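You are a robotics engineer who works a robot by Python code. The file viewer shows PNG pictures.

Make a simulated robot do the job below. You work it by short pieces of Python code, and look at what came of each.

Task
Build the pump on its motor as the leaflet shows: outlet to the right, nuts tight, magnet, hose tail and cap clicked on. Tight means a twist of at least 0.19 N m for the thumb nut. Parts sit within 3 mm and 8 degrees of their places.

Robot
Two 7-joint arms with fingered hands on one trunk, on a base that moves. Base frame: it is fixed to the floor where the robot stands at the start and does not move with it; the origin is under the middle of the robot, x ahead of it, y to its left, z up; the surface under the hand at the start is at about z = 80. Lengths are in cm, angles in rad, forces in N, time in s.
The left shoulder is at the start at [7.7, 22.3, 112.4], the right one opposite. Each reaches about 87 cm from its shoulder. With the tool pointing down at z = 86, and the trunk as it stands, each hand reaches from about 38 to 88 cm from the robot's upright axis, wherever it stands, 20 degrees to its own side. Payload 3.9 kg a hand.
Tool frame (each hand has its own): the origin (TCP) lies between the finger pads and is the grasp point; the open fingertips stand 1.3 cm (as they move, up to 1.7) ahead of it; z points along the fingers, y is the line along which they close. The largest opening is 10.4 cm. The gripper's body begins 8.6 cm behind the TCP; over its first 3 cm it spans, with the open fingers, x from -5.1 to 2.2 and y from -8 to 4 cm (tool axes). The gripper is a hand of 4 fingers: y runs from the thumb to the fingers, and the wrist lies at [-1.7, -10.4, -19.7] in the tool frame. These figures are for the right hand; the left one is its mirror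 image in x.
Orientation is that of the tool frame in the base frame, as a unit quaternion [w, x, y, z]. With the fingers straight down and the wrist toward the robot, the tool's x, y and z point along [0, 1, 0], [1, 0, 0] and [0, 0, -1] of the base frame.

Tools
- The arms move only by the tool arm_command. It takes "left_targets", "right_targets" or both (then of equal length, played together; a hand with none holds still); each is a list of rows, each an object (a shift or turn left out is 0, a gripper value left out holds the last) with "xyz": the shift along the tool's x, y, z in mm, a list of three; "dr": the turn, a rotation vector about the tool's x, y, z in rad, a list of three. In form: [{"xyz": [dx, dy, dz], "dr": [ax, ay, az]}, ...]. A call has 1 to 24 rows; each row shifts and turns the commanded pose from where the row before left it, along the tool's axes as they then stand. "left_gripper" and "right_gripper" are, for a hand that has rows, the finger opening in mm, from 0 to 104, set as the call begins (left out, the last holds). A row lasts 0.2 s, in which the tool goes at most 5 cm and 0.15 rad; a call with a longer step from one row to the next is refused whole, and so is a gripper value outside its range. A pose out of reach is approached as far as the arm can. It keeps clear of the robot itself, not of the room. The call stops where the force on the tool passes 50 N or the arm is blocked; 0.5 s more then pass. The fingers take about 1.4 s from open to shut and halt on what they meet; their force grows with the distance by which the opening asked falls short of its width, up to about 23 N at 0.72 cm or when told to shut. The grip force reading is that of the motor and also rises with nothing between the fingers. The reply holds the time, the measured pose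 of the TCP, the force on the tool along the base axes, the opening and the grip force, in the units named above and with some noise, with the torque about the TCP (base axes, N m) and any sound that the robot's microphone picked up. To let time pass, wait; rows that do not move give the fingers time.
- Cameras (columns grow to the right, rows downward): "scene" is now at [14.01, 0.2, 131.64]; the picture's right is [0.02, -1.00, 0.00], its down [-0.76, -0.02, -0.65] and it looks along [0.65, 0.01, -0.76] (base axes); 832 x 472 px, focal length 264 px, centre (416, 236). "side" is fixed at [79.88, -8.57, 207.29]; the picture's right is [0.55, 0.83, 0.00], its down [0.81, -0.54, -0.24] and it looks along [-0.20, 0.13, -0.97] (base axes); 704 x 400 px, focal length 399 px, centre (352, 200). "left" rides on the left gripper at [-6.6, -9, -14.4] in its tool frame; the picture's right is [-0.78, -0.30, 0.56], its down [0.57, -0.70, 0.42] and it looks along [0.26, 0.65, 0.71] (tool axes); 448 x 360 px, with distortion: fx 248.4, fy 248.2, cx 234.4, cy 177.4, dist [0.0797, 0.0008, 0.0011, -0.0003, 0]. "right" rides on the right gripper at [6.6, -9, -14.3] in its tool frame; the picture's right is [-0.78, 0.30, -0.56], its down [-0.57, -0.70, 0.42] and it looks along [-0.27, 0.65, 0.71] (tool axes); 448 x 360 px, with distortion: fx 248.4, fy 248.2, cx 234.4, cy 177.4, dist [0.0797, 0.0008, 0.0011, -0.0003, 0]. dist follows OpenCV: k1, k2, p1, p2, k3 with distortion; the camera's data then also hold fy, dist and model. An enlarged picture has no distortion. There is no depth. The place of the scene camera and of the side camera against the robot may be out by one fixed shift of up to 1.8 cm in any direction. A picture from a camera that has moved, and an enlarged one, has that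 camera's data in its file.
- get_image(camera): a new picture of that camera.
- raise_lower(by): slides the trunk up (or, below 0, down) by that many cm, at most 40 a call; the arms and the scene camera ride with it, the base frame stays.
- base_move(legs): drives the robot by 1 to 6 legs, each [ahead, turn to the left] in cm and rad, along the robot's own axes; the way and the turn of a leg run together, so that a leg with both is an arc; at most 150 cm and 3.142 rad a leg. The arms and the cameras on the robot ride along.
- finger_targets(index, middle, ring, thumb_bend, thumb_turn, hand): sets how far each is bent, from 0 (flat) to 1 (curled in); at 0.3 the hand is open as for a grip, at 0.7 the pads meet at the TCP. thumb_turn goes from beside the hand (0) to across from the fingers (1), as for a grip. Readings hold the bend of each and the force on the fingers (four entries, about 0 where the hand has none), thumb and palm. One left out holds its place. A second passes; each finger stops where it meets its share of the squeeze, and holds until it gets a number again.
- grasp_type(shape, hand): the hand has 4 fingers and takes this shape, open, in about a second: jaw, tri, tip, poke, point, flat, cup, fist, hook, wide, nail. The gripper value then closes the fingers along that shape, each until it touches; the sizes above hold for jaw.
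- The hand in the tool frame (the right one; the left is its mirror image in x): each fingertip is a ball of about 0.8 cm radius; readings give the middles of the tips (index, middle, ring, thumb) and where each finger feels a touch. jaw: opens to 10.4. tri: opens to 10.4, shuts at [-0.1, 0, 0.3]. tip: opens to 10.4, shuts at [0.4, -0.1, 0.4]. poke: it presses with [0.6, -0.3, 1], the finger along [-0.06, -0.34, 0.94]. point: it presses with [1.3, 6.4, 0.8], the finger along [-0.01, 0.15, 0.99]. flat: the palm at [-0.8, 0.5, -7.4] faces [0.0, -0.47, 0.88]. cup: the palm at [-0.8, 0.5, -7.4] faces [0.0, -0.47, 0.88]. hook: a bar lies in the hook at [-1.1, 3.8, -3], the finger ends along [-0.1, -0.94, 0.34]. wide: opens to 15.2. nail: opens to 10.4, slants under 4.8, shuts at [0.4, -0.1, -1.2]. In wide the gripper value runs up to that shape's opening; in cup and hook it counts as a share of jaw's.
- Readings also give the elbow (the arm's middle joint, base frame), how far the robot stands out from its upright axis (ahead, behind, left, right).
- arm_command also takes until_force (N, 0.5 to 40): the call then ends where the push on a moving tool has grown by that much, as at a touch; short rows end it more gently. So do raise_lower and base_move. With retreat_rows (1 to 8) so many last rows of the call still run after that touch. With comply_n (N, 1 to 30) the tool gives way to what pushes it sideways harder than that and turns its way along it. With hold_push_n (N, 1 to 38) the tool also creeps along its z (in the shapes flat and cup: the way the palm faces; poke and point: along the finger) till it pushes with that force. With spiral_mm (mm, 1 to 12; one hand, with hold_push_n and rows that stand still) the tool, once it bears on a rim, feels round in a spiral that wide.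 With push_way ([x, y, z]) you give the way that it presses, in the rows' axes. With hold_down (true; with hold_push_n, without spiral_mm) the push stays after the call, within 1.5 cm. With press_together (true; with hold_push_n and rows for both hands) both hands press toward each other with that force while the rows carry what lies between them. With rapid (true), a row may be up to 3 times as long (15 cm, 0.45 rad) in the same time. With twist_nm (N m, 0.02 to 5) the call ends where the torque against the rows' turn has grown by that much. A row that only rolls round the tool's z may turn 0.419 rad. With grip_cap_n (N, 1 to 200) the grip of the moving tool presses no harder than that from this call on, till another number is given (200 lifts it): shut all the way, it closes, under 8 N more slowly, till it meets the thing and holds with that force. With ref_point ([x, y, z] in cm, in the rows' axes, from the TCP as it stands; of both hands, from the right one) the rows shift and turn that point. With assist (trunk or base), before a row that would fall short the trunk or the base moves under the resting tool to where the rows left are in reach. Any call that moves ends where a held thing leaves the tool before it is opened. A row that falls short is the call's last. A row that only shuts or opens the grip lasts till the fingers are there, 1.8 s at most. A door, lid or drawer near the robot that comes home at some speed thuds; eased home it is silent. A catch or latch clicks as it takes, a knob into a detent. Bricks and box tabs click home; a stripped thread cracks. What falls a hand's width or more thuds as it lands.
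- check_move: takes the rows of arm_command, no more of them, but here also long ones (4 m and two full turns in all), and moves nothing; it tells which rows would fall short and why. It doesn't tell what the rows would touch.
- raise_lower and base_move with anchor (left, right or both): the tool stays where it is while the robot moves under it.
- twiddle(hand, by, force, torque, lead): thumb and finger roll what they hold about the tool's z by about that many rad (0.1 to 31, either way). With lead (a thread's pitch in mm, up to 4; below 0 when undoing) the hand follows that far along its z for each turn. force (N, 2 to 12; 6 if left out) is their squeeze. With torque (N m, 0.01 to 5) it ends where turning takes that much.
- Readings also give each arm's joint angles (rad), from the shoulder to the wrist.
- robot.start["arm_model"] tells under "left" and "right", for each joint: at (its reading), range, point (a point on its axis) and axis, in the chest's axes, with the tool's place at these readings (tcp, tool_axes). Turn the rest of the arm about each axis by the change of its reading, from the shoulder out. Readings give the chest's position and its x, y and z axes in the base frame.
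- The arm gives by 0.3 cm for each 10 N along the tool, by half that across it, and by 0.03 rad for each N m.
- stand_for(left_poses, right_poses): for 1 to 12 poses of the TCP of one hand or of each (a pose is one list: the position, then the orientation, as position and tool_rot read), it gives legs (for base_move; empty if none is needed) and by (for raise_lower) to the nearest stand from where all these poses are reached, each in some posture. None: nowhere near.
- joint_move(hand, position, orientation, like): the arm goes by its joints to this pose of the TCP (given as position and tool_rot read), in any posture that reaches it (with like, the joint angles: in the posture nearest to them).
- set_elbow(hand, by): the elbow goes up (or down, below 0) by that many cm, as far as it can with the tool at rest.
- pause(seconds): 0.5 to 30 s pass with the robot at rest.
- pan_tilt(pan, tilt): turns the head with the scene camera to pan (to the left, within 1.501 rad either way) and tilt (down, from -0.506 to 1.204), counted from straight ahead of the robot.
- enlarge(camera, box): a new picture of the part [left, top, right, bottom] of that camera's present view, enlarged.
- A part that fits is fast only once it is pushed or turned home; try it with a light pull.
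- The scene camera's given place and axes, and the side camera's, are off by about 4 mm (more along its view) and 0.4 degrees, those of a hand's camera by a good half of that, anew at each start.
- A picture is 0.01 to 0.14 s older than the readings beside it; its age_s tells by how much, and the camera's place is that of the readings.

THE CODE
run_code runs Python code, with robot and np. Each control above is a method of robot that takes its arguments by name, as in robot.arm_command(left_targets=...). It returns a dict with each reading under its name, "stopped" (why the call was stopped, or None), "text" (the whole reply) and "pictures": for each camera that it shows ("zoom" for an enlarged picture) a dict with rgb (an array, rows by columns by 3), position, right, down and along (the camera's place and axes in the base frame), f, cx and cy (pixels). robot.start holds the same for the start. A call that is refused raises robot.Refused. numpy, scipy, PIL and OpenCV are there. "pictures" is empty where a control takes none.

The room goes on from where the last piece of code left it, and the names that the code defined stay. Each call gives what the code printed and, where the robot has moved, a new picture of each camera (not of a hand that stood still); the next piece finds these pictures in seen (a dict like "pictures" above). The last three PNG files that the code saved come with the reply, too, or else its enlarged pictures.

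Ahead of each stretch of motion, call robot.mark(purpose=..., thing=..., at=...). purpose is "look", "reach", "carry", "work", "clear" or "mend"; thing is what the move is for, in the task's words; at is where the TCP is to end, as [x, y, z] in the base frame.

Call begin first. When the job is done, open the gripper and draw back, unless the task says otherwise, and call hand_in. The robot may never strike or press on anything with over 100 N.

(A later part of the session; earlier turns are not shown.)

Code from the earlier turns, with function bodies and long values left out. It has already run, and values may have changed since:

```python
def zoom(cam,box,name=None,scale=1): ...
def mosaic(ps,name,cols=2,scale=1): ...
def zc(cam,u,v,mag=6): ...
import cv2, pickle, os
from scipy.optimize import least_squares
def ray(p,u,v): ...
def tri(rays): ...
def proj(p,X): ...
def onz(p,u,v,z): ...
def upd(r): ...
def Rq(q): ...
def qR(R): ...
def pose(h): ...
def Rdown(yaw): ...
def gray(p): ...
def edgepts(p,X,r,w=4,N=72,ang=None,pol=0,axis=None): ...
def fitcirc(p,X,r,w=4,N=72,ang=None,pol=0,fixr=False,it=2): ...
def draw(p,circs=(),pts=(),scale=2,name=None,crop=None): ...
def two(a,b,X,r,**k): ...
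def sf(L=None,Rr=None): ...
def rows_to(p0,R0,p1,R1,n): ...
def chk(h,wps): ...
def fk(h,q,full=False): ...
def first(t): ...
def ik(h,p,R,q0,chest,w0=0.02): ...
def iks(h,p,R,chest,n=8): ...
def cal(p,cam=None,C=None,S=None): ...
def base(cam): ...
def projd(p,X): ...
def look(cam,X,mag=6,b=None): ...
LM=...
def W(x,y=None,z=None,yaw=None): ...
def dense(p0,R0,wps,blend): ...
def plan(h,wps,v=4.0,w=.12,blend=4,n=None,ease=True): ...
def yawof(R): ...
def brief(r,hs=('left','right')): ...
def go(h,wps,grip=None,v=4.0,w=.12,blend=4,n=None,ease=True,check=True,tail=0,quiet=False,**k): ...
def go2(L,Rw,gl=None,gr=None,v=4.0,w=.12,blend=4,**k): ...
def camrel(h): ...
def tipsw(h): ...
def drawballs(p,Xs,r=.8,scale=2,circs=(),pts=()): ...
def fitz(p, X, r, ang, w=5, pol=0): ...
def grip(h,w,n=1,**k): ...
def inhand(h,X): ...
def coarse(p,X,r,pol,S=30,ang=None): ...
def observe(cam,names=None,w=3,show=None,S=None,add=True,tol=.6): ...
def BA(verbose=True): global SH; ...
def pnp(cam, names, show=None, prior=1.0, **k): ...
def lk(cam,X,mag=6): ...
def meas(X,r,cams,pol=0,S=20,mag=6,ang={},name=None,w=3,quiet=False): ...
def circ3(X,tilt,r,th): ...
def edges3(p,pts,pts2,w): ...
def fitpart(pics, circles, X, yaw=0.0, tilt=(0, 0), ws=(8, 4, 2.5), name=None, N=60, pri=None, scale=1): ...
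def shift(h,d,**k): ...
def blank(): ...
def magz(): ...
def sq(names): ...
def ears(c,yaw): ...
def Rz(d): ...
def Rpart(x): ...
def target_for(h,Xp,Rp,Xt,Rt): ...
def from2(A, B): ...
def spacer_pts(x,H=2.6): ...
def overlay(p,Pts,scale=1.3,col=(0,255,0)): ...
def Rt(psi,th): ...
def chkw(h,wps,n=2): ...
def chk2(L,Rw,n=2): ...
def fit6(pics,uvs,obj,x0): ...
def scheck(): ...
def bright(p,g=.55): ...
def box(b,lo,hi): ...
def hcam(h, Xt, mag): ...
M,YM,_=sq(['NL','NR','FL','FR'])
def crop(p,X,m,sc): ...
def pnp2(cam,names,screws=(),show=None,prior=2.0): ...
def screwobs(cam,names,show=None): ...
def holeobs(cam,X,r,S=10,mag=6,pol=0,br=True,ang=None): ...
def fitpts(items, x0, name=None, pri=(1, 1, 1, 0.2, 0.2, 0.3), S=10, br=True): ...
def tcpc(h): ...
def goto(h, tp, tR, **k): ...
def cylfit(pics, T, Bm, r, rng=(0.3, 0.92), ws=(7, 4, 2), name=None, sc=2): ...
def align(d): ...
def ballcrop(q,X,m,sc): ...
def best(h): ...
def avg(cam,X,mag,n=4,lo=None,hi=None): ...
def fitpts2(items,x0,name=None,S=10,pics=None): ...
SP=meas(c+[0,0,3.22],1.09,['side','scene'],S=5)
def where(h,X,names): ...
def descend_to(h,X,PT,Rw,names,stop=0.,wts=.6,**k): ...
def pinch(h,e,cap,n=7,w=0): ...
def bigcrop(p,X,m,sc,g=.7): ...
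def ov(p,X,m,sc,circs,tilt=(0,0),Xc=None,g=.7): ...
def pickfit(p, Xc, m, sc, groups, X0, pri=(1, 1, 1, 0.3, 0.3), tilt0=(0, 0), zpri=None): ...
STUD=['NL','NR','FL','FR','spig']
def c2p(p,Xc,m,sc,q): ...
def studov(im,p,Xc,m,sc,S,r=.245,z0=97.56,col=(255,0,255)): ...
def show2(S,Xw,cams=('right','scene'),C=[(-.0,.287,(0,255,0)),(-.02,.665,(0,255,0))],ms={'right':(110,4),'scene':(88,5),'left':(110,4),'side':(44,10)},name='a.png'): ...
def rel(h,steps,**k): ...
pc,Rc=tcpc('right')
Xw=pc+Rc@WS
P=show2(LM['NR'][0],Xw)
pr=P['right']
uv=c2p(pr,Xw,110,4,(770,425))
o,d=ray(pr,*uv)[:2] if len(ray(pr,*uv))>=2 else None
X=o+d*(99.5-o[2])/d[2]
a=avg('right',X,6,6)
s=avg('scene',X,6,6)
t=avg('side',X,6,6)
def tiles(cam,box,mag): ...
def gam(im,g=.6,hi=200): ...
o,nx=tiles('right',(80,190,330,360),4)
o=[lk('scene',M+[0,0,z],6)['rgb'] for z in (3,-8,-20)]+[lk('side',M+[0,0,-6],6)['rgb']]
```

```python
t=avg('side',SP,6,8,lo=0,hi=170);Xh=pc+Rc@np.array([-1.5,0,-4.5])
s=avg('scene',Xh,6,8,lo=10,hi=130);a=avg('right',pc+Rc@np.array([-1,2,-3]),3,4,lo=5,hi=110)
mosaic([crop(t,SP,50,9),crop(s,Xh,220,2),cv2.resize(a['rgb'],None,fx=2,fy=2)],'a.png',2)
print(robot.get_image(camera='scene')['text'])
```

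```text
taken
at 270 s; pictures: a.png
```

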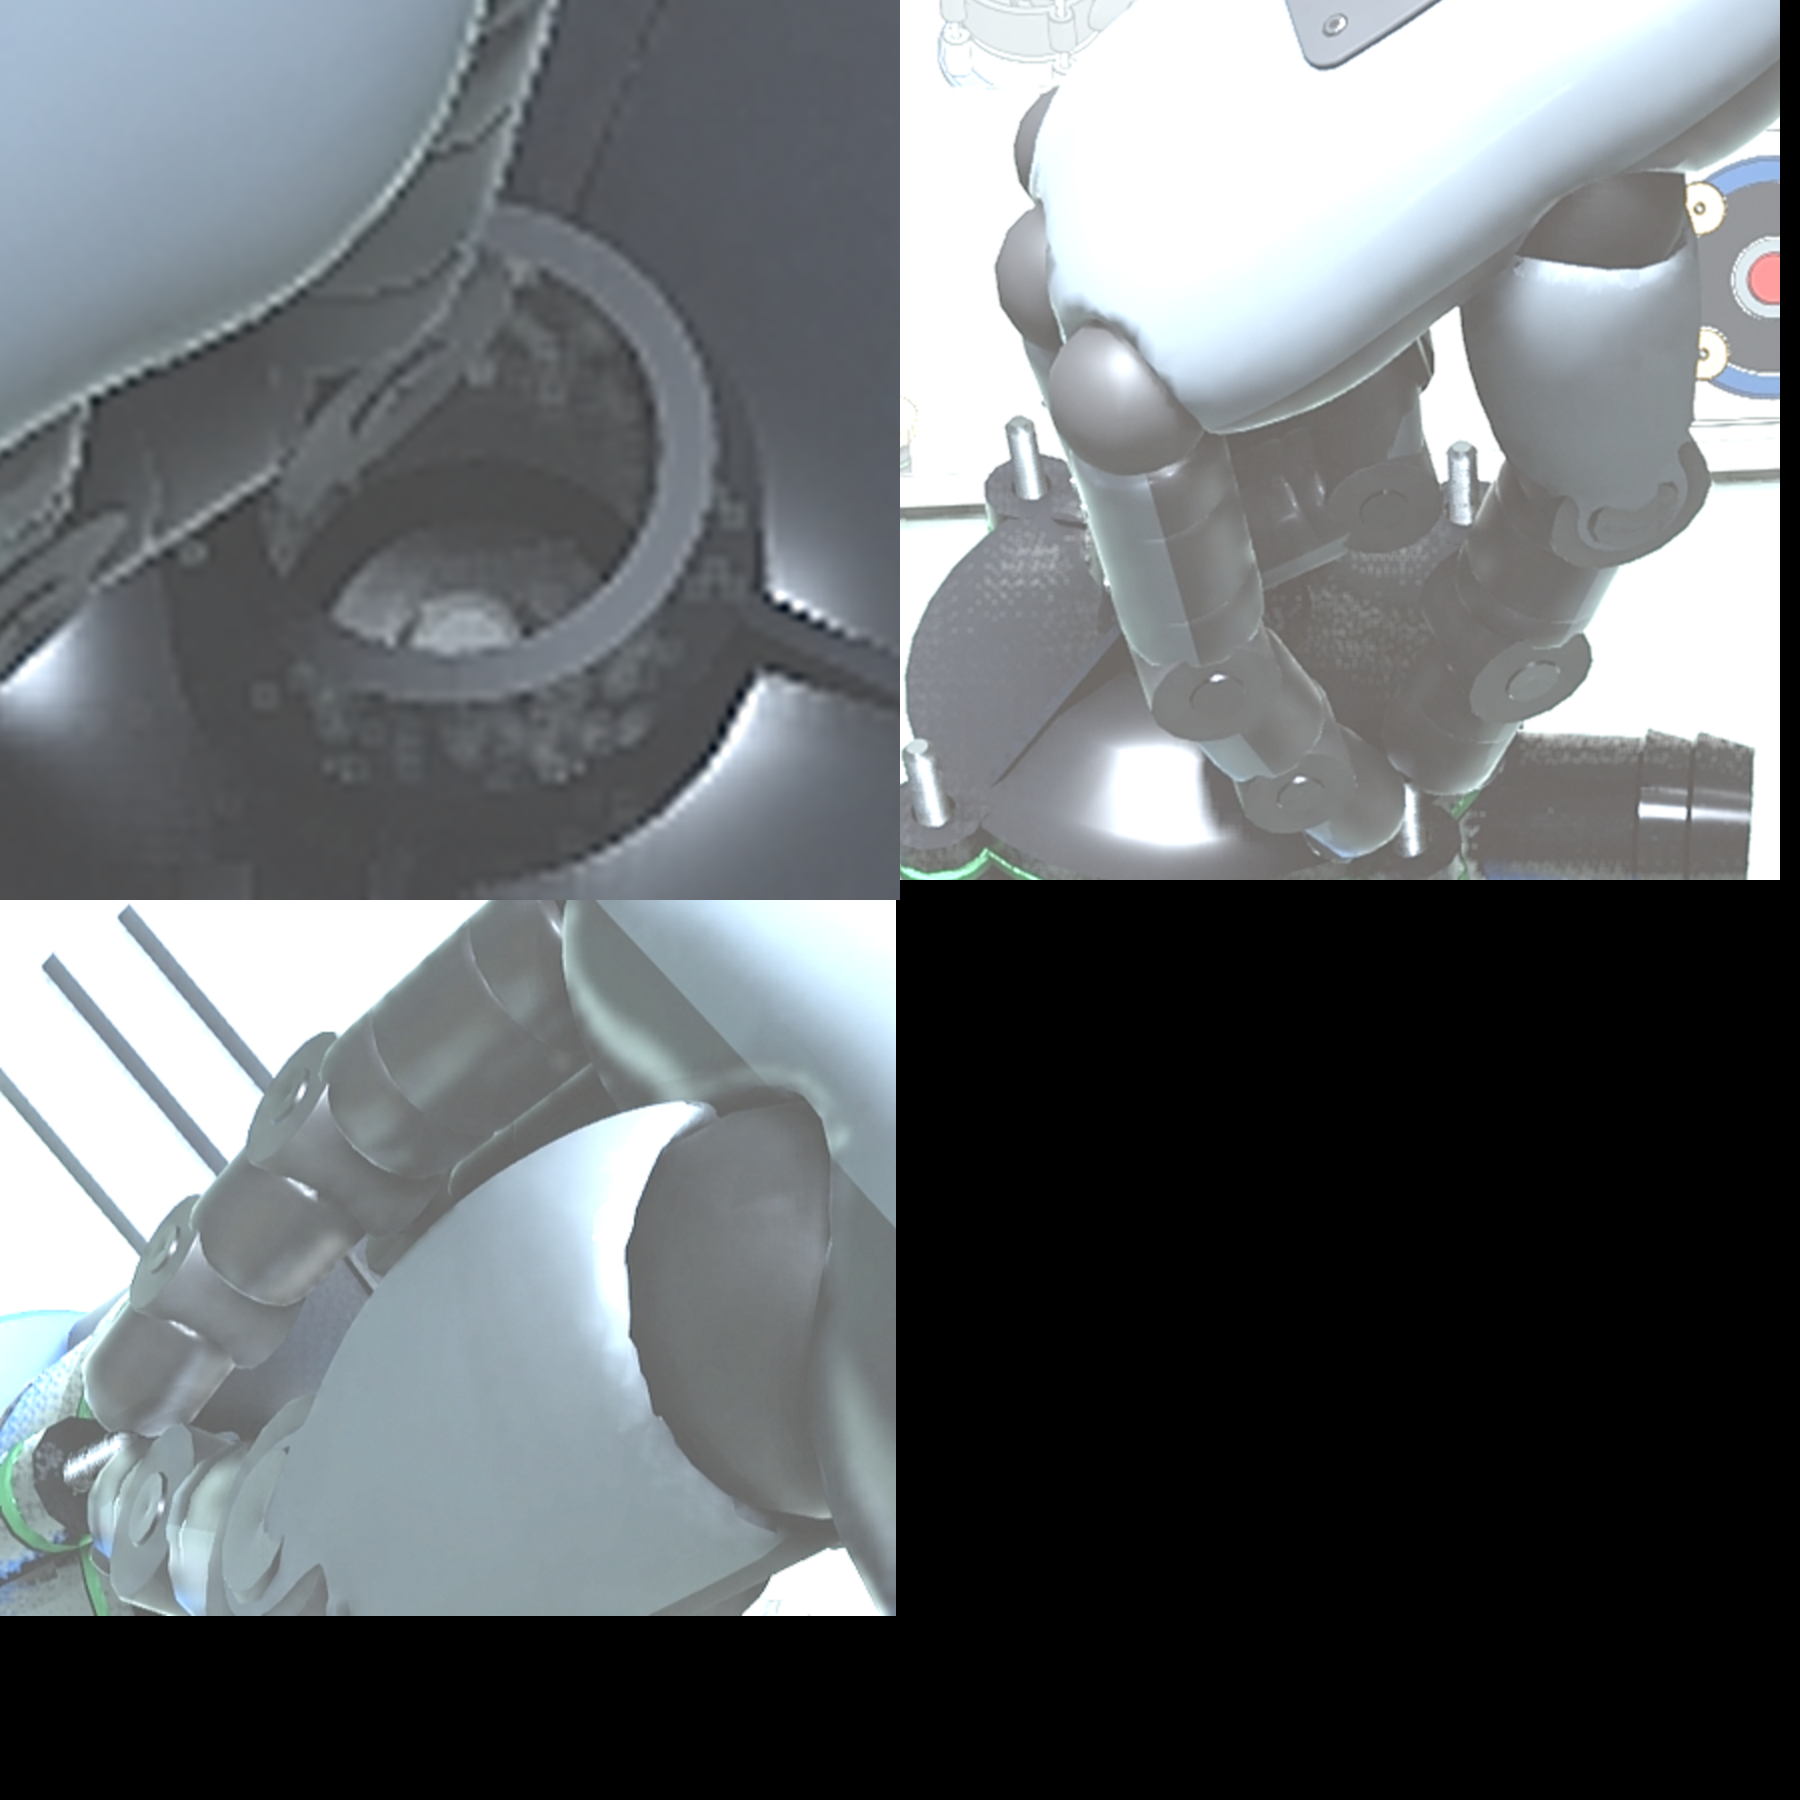

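```python
robot.mark(purpose='mend',thing='steel washer',at=[44.7,3.15,102.1])
r=rel('right',[[0,0,.3],[0,0,.5],[0,0,.7],[0,0,.8],[0,0,.5],[0,0,.2]])
pnp2('right',STUD);pc,Rc=tcpc('right')
X=np.array([45.3,4,99.5])
a=avg('right',X,4,4,lo=5,hi=130);s=avg('scene',X,6,6,lo=10,hi=150)
mosaic([cv2.resize(a['rgb'],None,fx=2,fy=2),crop(s,X,220,2)],'a.png',2)
```

```text
t 271.0 stopped stopped in row 4 (right hand): the held thing left the tool; the commanded pose is now the measured one ["right joints allow a turn about the tool's z of: [3.665, -2.618]", 'stopped in row 4 (right hand): the held thing left the tool; the commanded pose is now the measured one'] chest [-0.03, 0.09, 112.56]
right [ 44.76   3.05 100.21] yaw 104.82 z-ax [-0.004 -0.001] F [0.6, -0.8, -0.2] M [-0.01, 0.0, 0.02] w 0.01 gf 3.9 [0.0, 0.0, 0.0, 0.1, 0.1, 0.0]
   tips [[0.71, 0.39, 0.41], [-1.1, -0.3, -4.51], [-2.99, -0.77, -5.46], [-0.04, -0.78, 0.27]] bend [0.69, 0.93, 0.95, 0.7, 1.0] q [0.98, 0.61, -0.58, 2.02, 1.64, -1.58, -0.41] []
pnp ['FR'] d [-0.082 -0.092  0.055] [ 0.2 -0.2  0. ] res sig 0.03
at 274 s; pictures: scene, right, side, a.png
```

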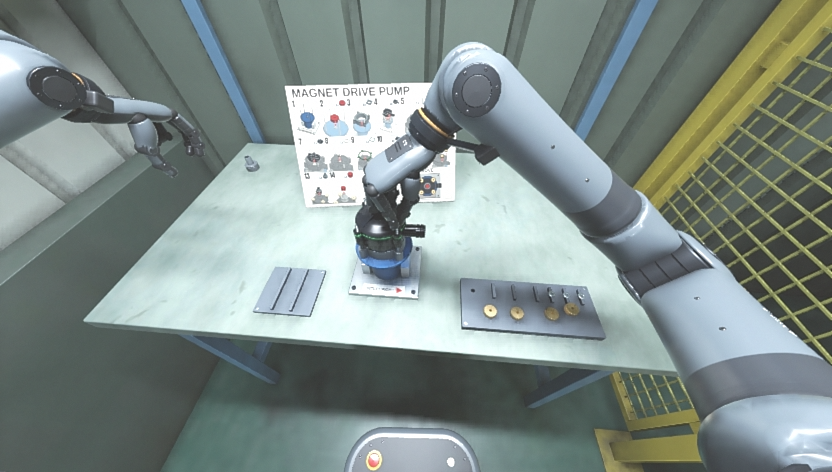

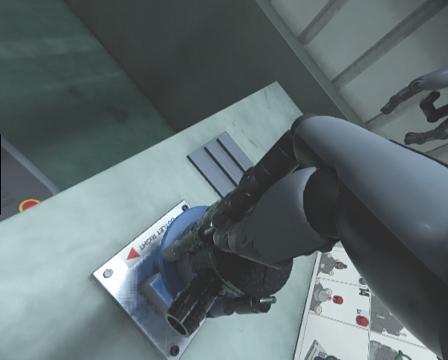

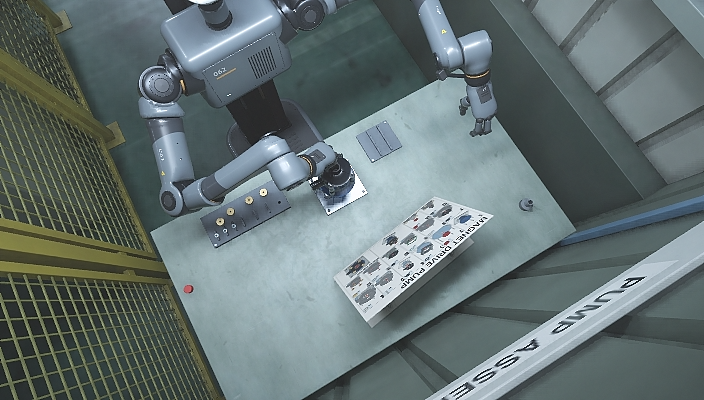

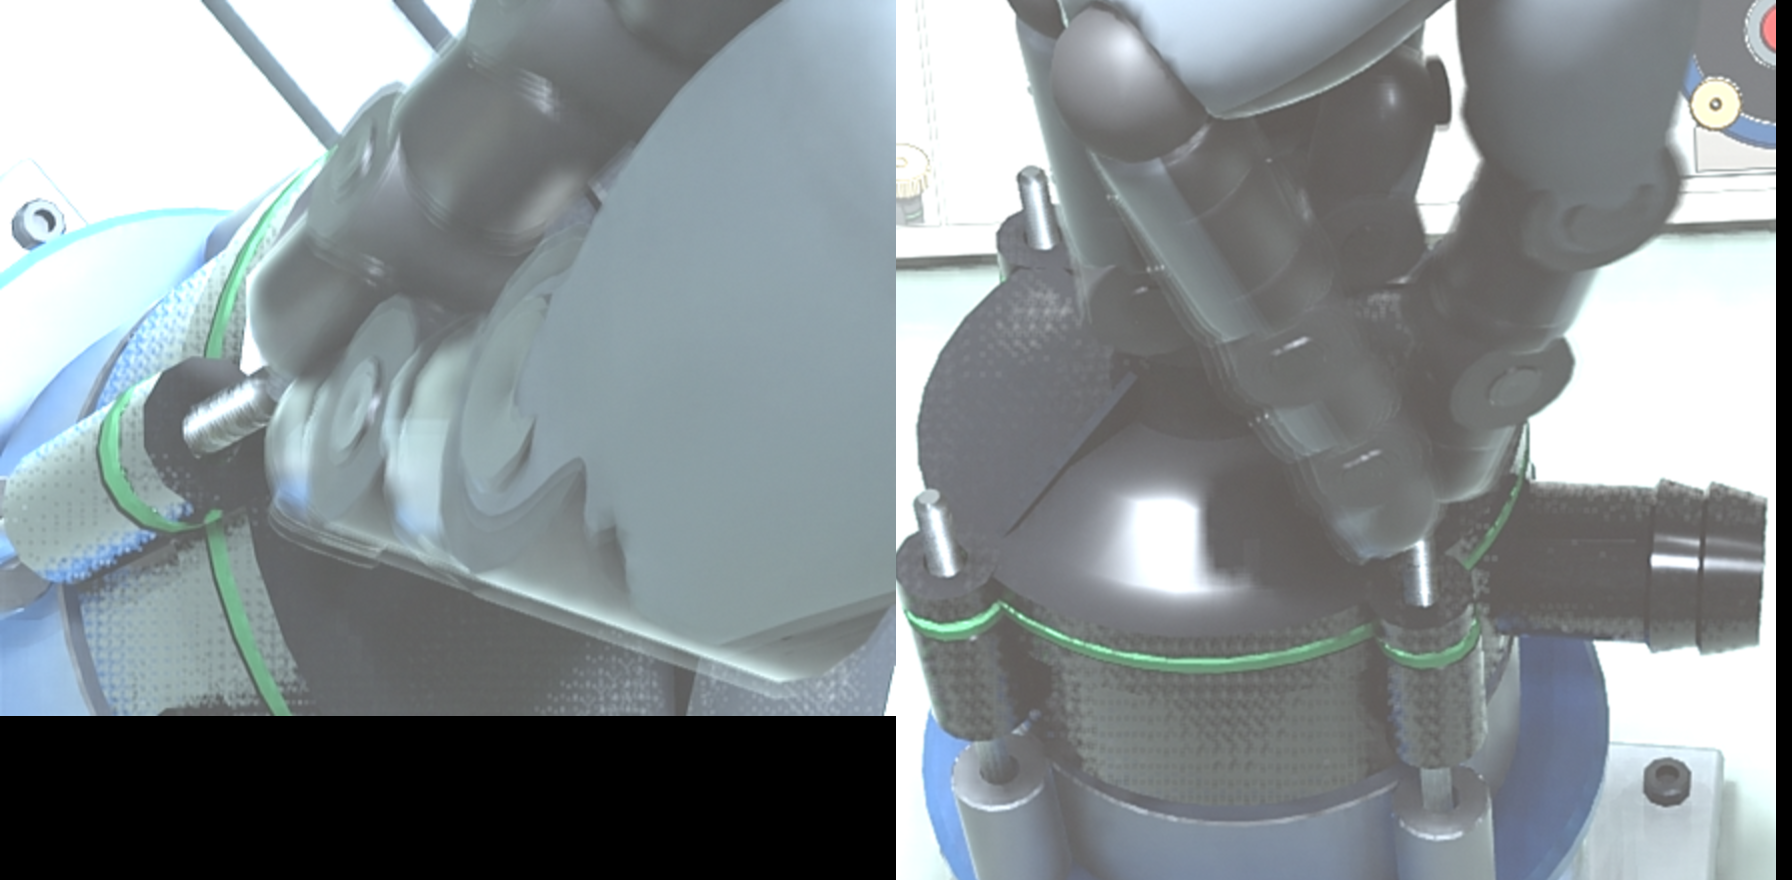

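```python
a=avg('right',X,4,4,lo=5,hi=130);s=avg('scene',X,6,6,lo=10,hi=150)
mosaic([cv2.resize(a['rgb'],None,fx=2,fy=2),crop(s,X,220,2)],'a.png',2)
o,nx=tiles('side',(130,60,590,320),3);mosaic(o,'b.png',nx)
o,nx=tiles('scene',(60,130,720,472),2.5);mosaic(o,'c.png',nx)
```

```text
at 280 s; pictures: a.png, b.png, c.png
```

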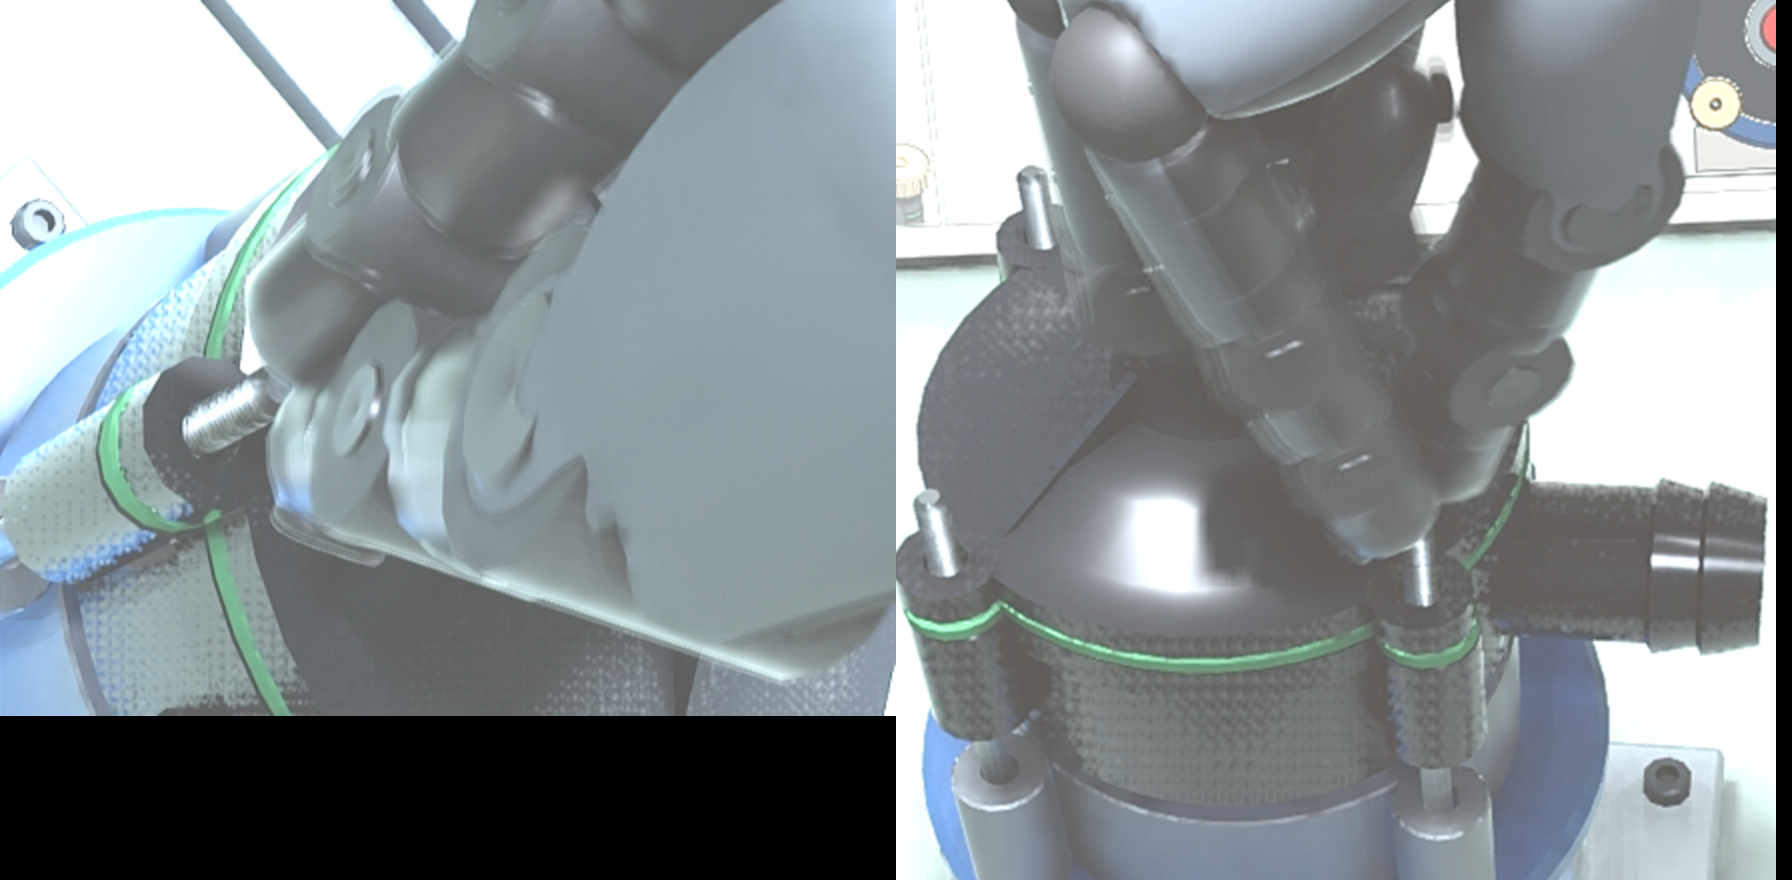

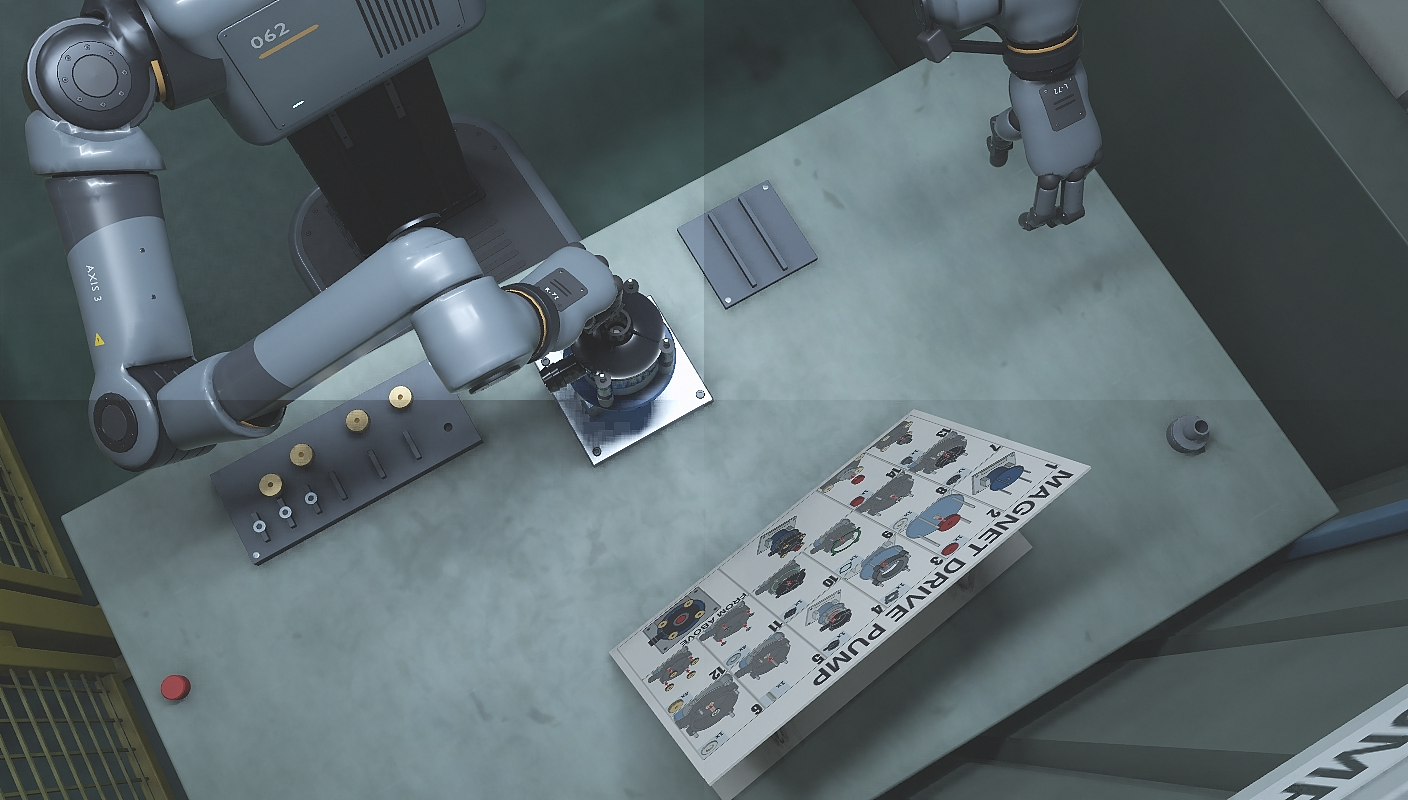

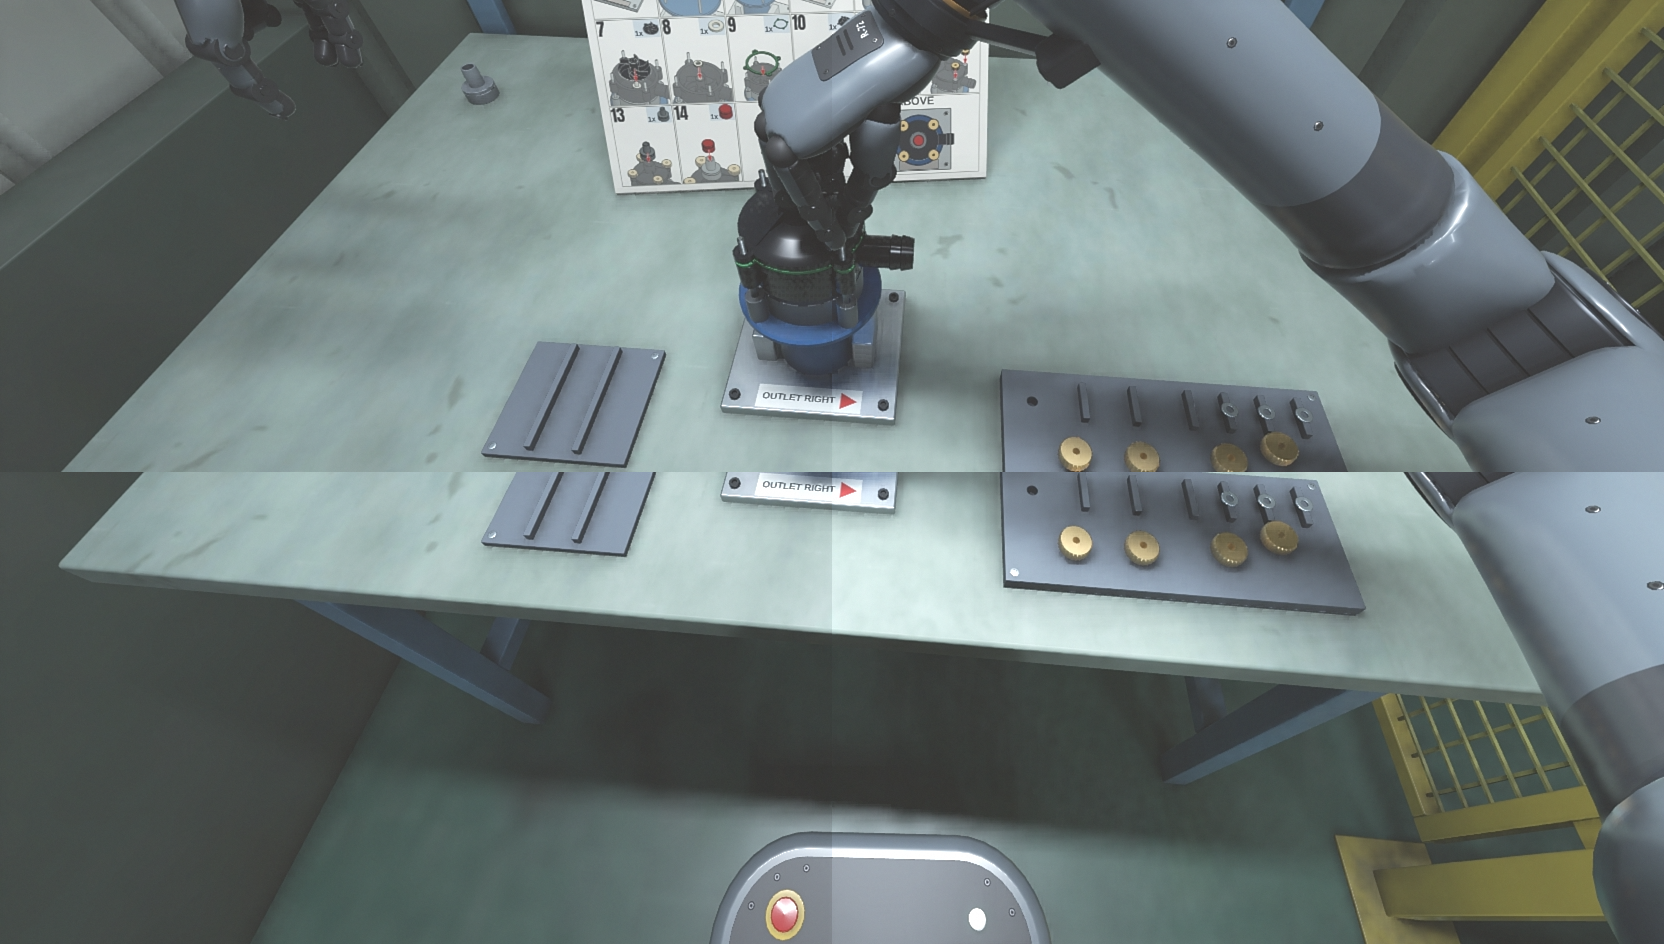

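```python
p,R=pose('right')
robot.mark(purpose='mend',thing='steel washer',at=[44,-8,104])
r=go('right',[W(p+[0,0,3.5],R),W([44,-8,104.5],R)],grip=5,v=2.0,blend=2,tail=1)
X=M+[0,0,-1]
a=avg('right',X,3,2,lo=5,hi=130);s=avg('scene',X+[0,-3,0],6,3,lo=10,hi=170);t=avg('side',X,6,3,lo=10,hi=170)
mosaic([cv2.resize(a['rgb'],None,fx=1.5,fy=1.5),s,t],'a.png',2)
```

```text
t 282.0 stopped None ["right joints allow a turn about the tool's z of: [1.396, -2.618]"] chest [-0.04, 0.09, 112.56]
right [ 43.95  -7.81 104.44] yaw 104.82 z-ax [-0.002 -0.   ] F [-0.1, 0.1, 0.7] M [-0.02, 0.01, 0.0] w 0.28 gf 0.0 [0.0, 0.0, 0.1, 0.0, 0.0, 0.0]
   tips [[0.82, 0.95, 0.44], [-1.13, -0.43, -4.51], [-2.99, -0.77, -5.46], [-0.02, -1.07, 0.26]] bend [0.68, 0.93, 0.95, 0.69, 1.0] q [0.86, 0.83, -0.3, 2.11, 1.87, -1.73, -0.48] []
at 282 s; pictures: scene, right, side, a.png
```

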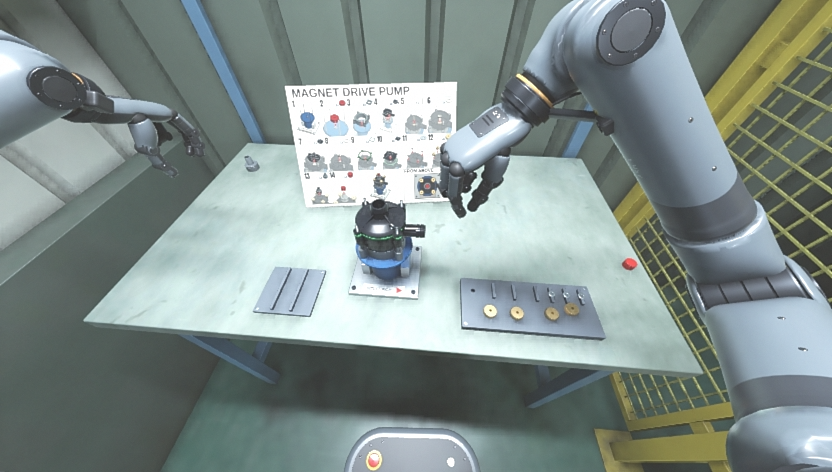

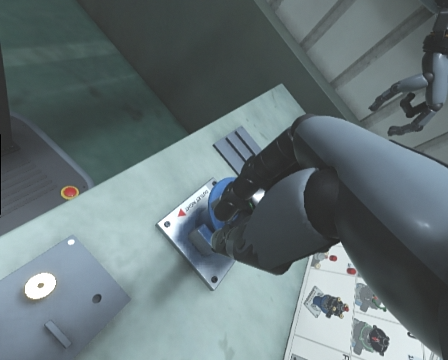

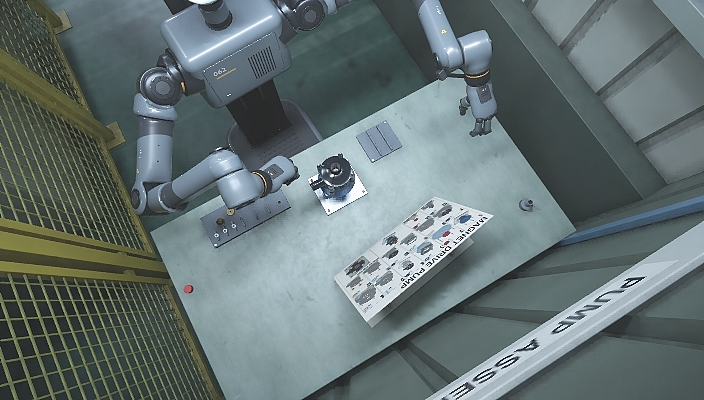

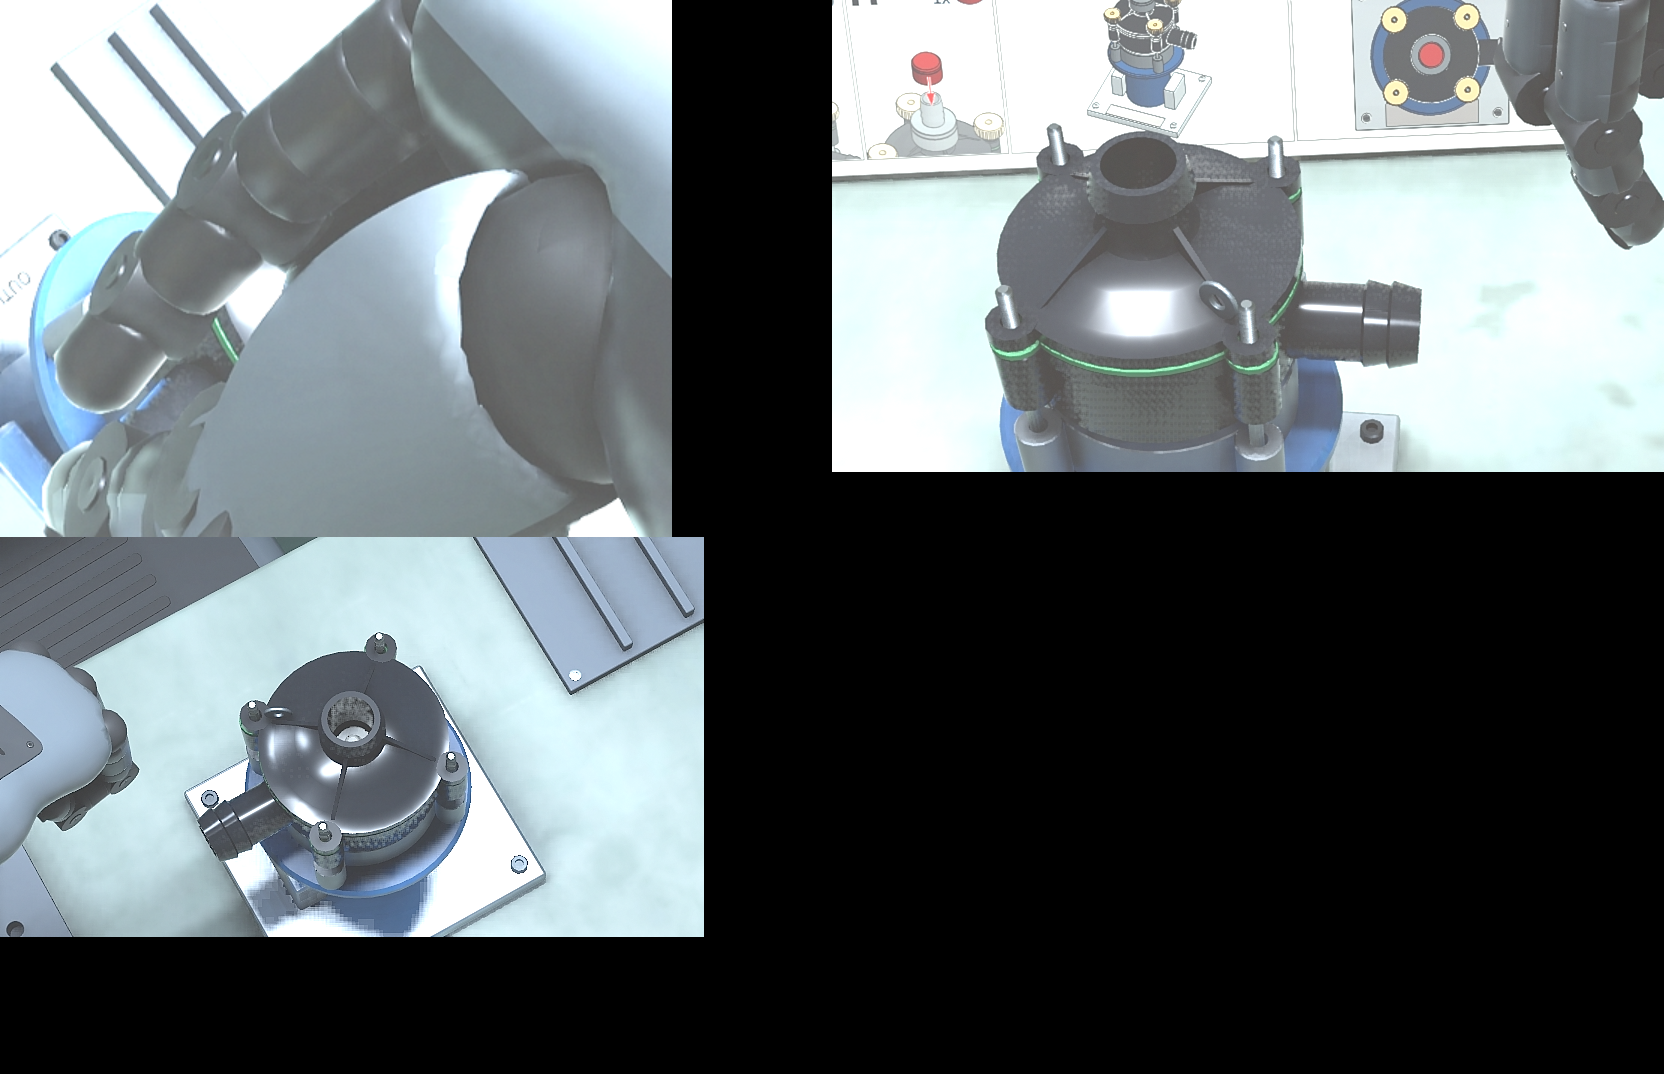

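```python
X=np.array([45.0,3.6,98.5])
s=avg('scene',X,6,10,lo=15,hi=150);t=avg('side',X,6,12,lo=15,hi=170)
mosaic([crop(s,X,60,7.5),crop(t,X,36,12.5)],'a.png',2)
```

```text
at 282 s; pictures: a.png
```

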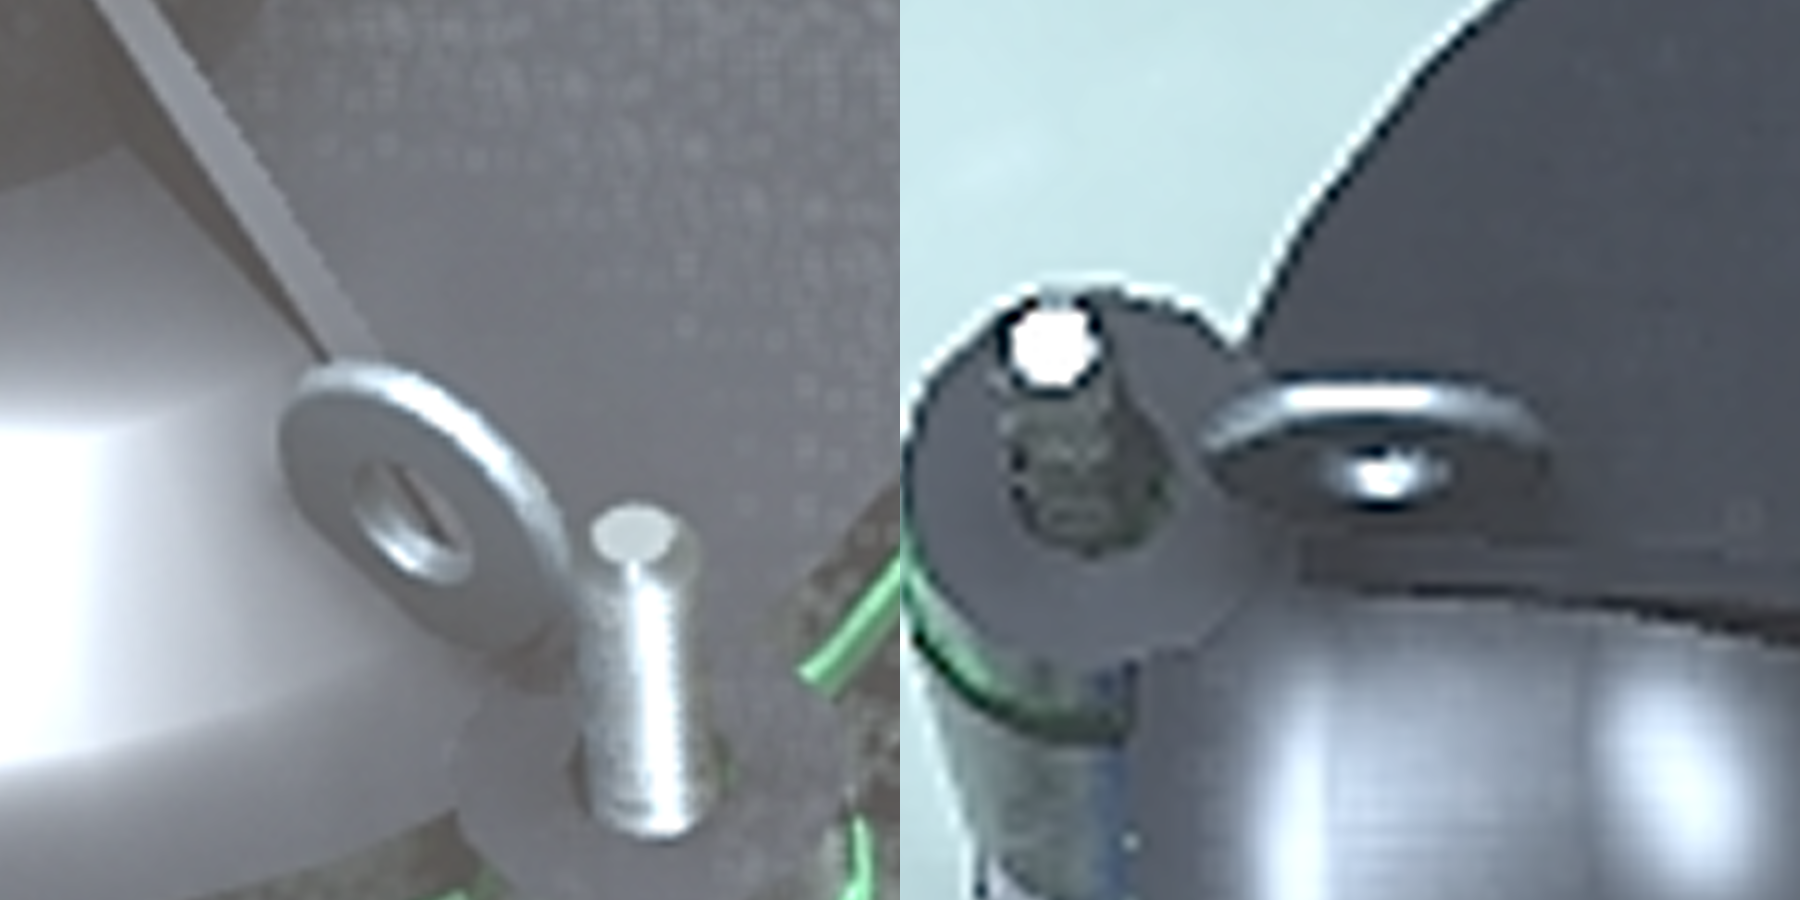

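```python
def nrm(az,el): return np.array([np.cos(el)*np.cos(az),np.cos(el)*np.sin(az),np.sin(el)])
def ringpts(C,n,d,r,N=360):
    a=np.cross(n,[0,0,1.]) if abs(n[2])<.9 else np.cross(n,[1.,0,0]);a/=np.linalg.norm(a);b=np.cross(n,a);th=np.linspace(0,2*np.pi,N,endpoint=False)
    return C+d*n+r*(np.outer(np.cos(th),a)+np.outer(np.sin(th),b))
def pick2(obs,x0):
    def f(x):
        n=nrm(x[3],x[4]);e=[]
        for p,Xc,m,sc,d,r,pts in obs:
            uv=proj(p,ringpts(x[:3],n,d,r))
            for q in pts:
                q=c2p(p,Xc,m,sc,q);k=np.linalg.norm(uv-q,axis=1).argmin();t=uv[(k+1)%360]-uv[k-1];e.append(np.array([t[1],-t[0]])@(q-uv[k])/np.linalg.norm(t))
        return np.array(e)
    s=least_squares(f,x0,loss='soft_l1',diff_step=1e-5,x_scale=[1,1,1,1,1]);print(s.x[:3],np.degrees(s.x[3:]),np.sqrt(np.mean(s.fun**2)));return s.x
Y,e=tri([ray(s,*c2p(s,X,60,7.5,(425,505))),ray(t,*c2p(t,X,36,12.5,(478,455)))]);print(Y,e)
ob=[(s,X,60,7.5,.05,.66,[(278,445),(290,490),(320,545),(375,605),(440,645),(490,655)]),(s,X,60,7.5,-.05,.66,[(340,360),(400,370),(460,410),(520,470),(560,530)]),
    (s,X,60,7.5,.075,.3,[(355,490),(362,467),(395,465),(430,488),(462,530),(470,560),(455,580),(420,577),(385,550),(362,515)]),
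    (t,X,36,12.5,.05,.66,[(340,400),(400,383),(480,380),(560,385),(625,408)]),(t,X,36,12.5,-.05,.66,[(330,490),(400,525),(480,540),(580,525),(635,495)]),(t,X,36,12.5,0,.66,[(300,442),(652,455)])]
xw=pick2(ob,np.r_[Y,np.radians(125),0.])
nw=nrm(*xw[3:]);Cw=xw[:3];print(nw,'rad',np.linalg.norm((Cw-M)[:2]),'ang',np.degrees(np.arctan2(*(Cw-M)[1::-1])),Cw-LM['NR'][0])
ims=[]
for p,m,sc in((s,60,7.5),(t,36,12.5)):
    im=crop(p,X,m,sc).copy();c=proj(p,X)[0]
    for d,r,col in((.06,.66,(0,255,0)),(-.06,.66,(255,0,0)),(.075,.3,(0,255,0))):
        for u,v in (proj(p,ringpts(Cw,nw,d,r,60))-c+m)*sc: cv2.circle(im,(int(u),int(v)),2,col,-1)
    ims.append(studov(im,p,X,m,sc,LM['NR'][0]))
mosaic(ims,'a.png',2)
```

```text
[44.981  3.714 98.208] [np.float64(0.0005686870764036718), np.float64(0.0005686870764025889)]
[44.971  3.722 98.189] [146.796  -0.387] 0.5410043844729526
[-0.837  0.548 -0.007] rad 3.70136415897292 ang -140.75726002440513 [ 0.805  0.894 -0.745]
at 282 s; pictures: a.png
```

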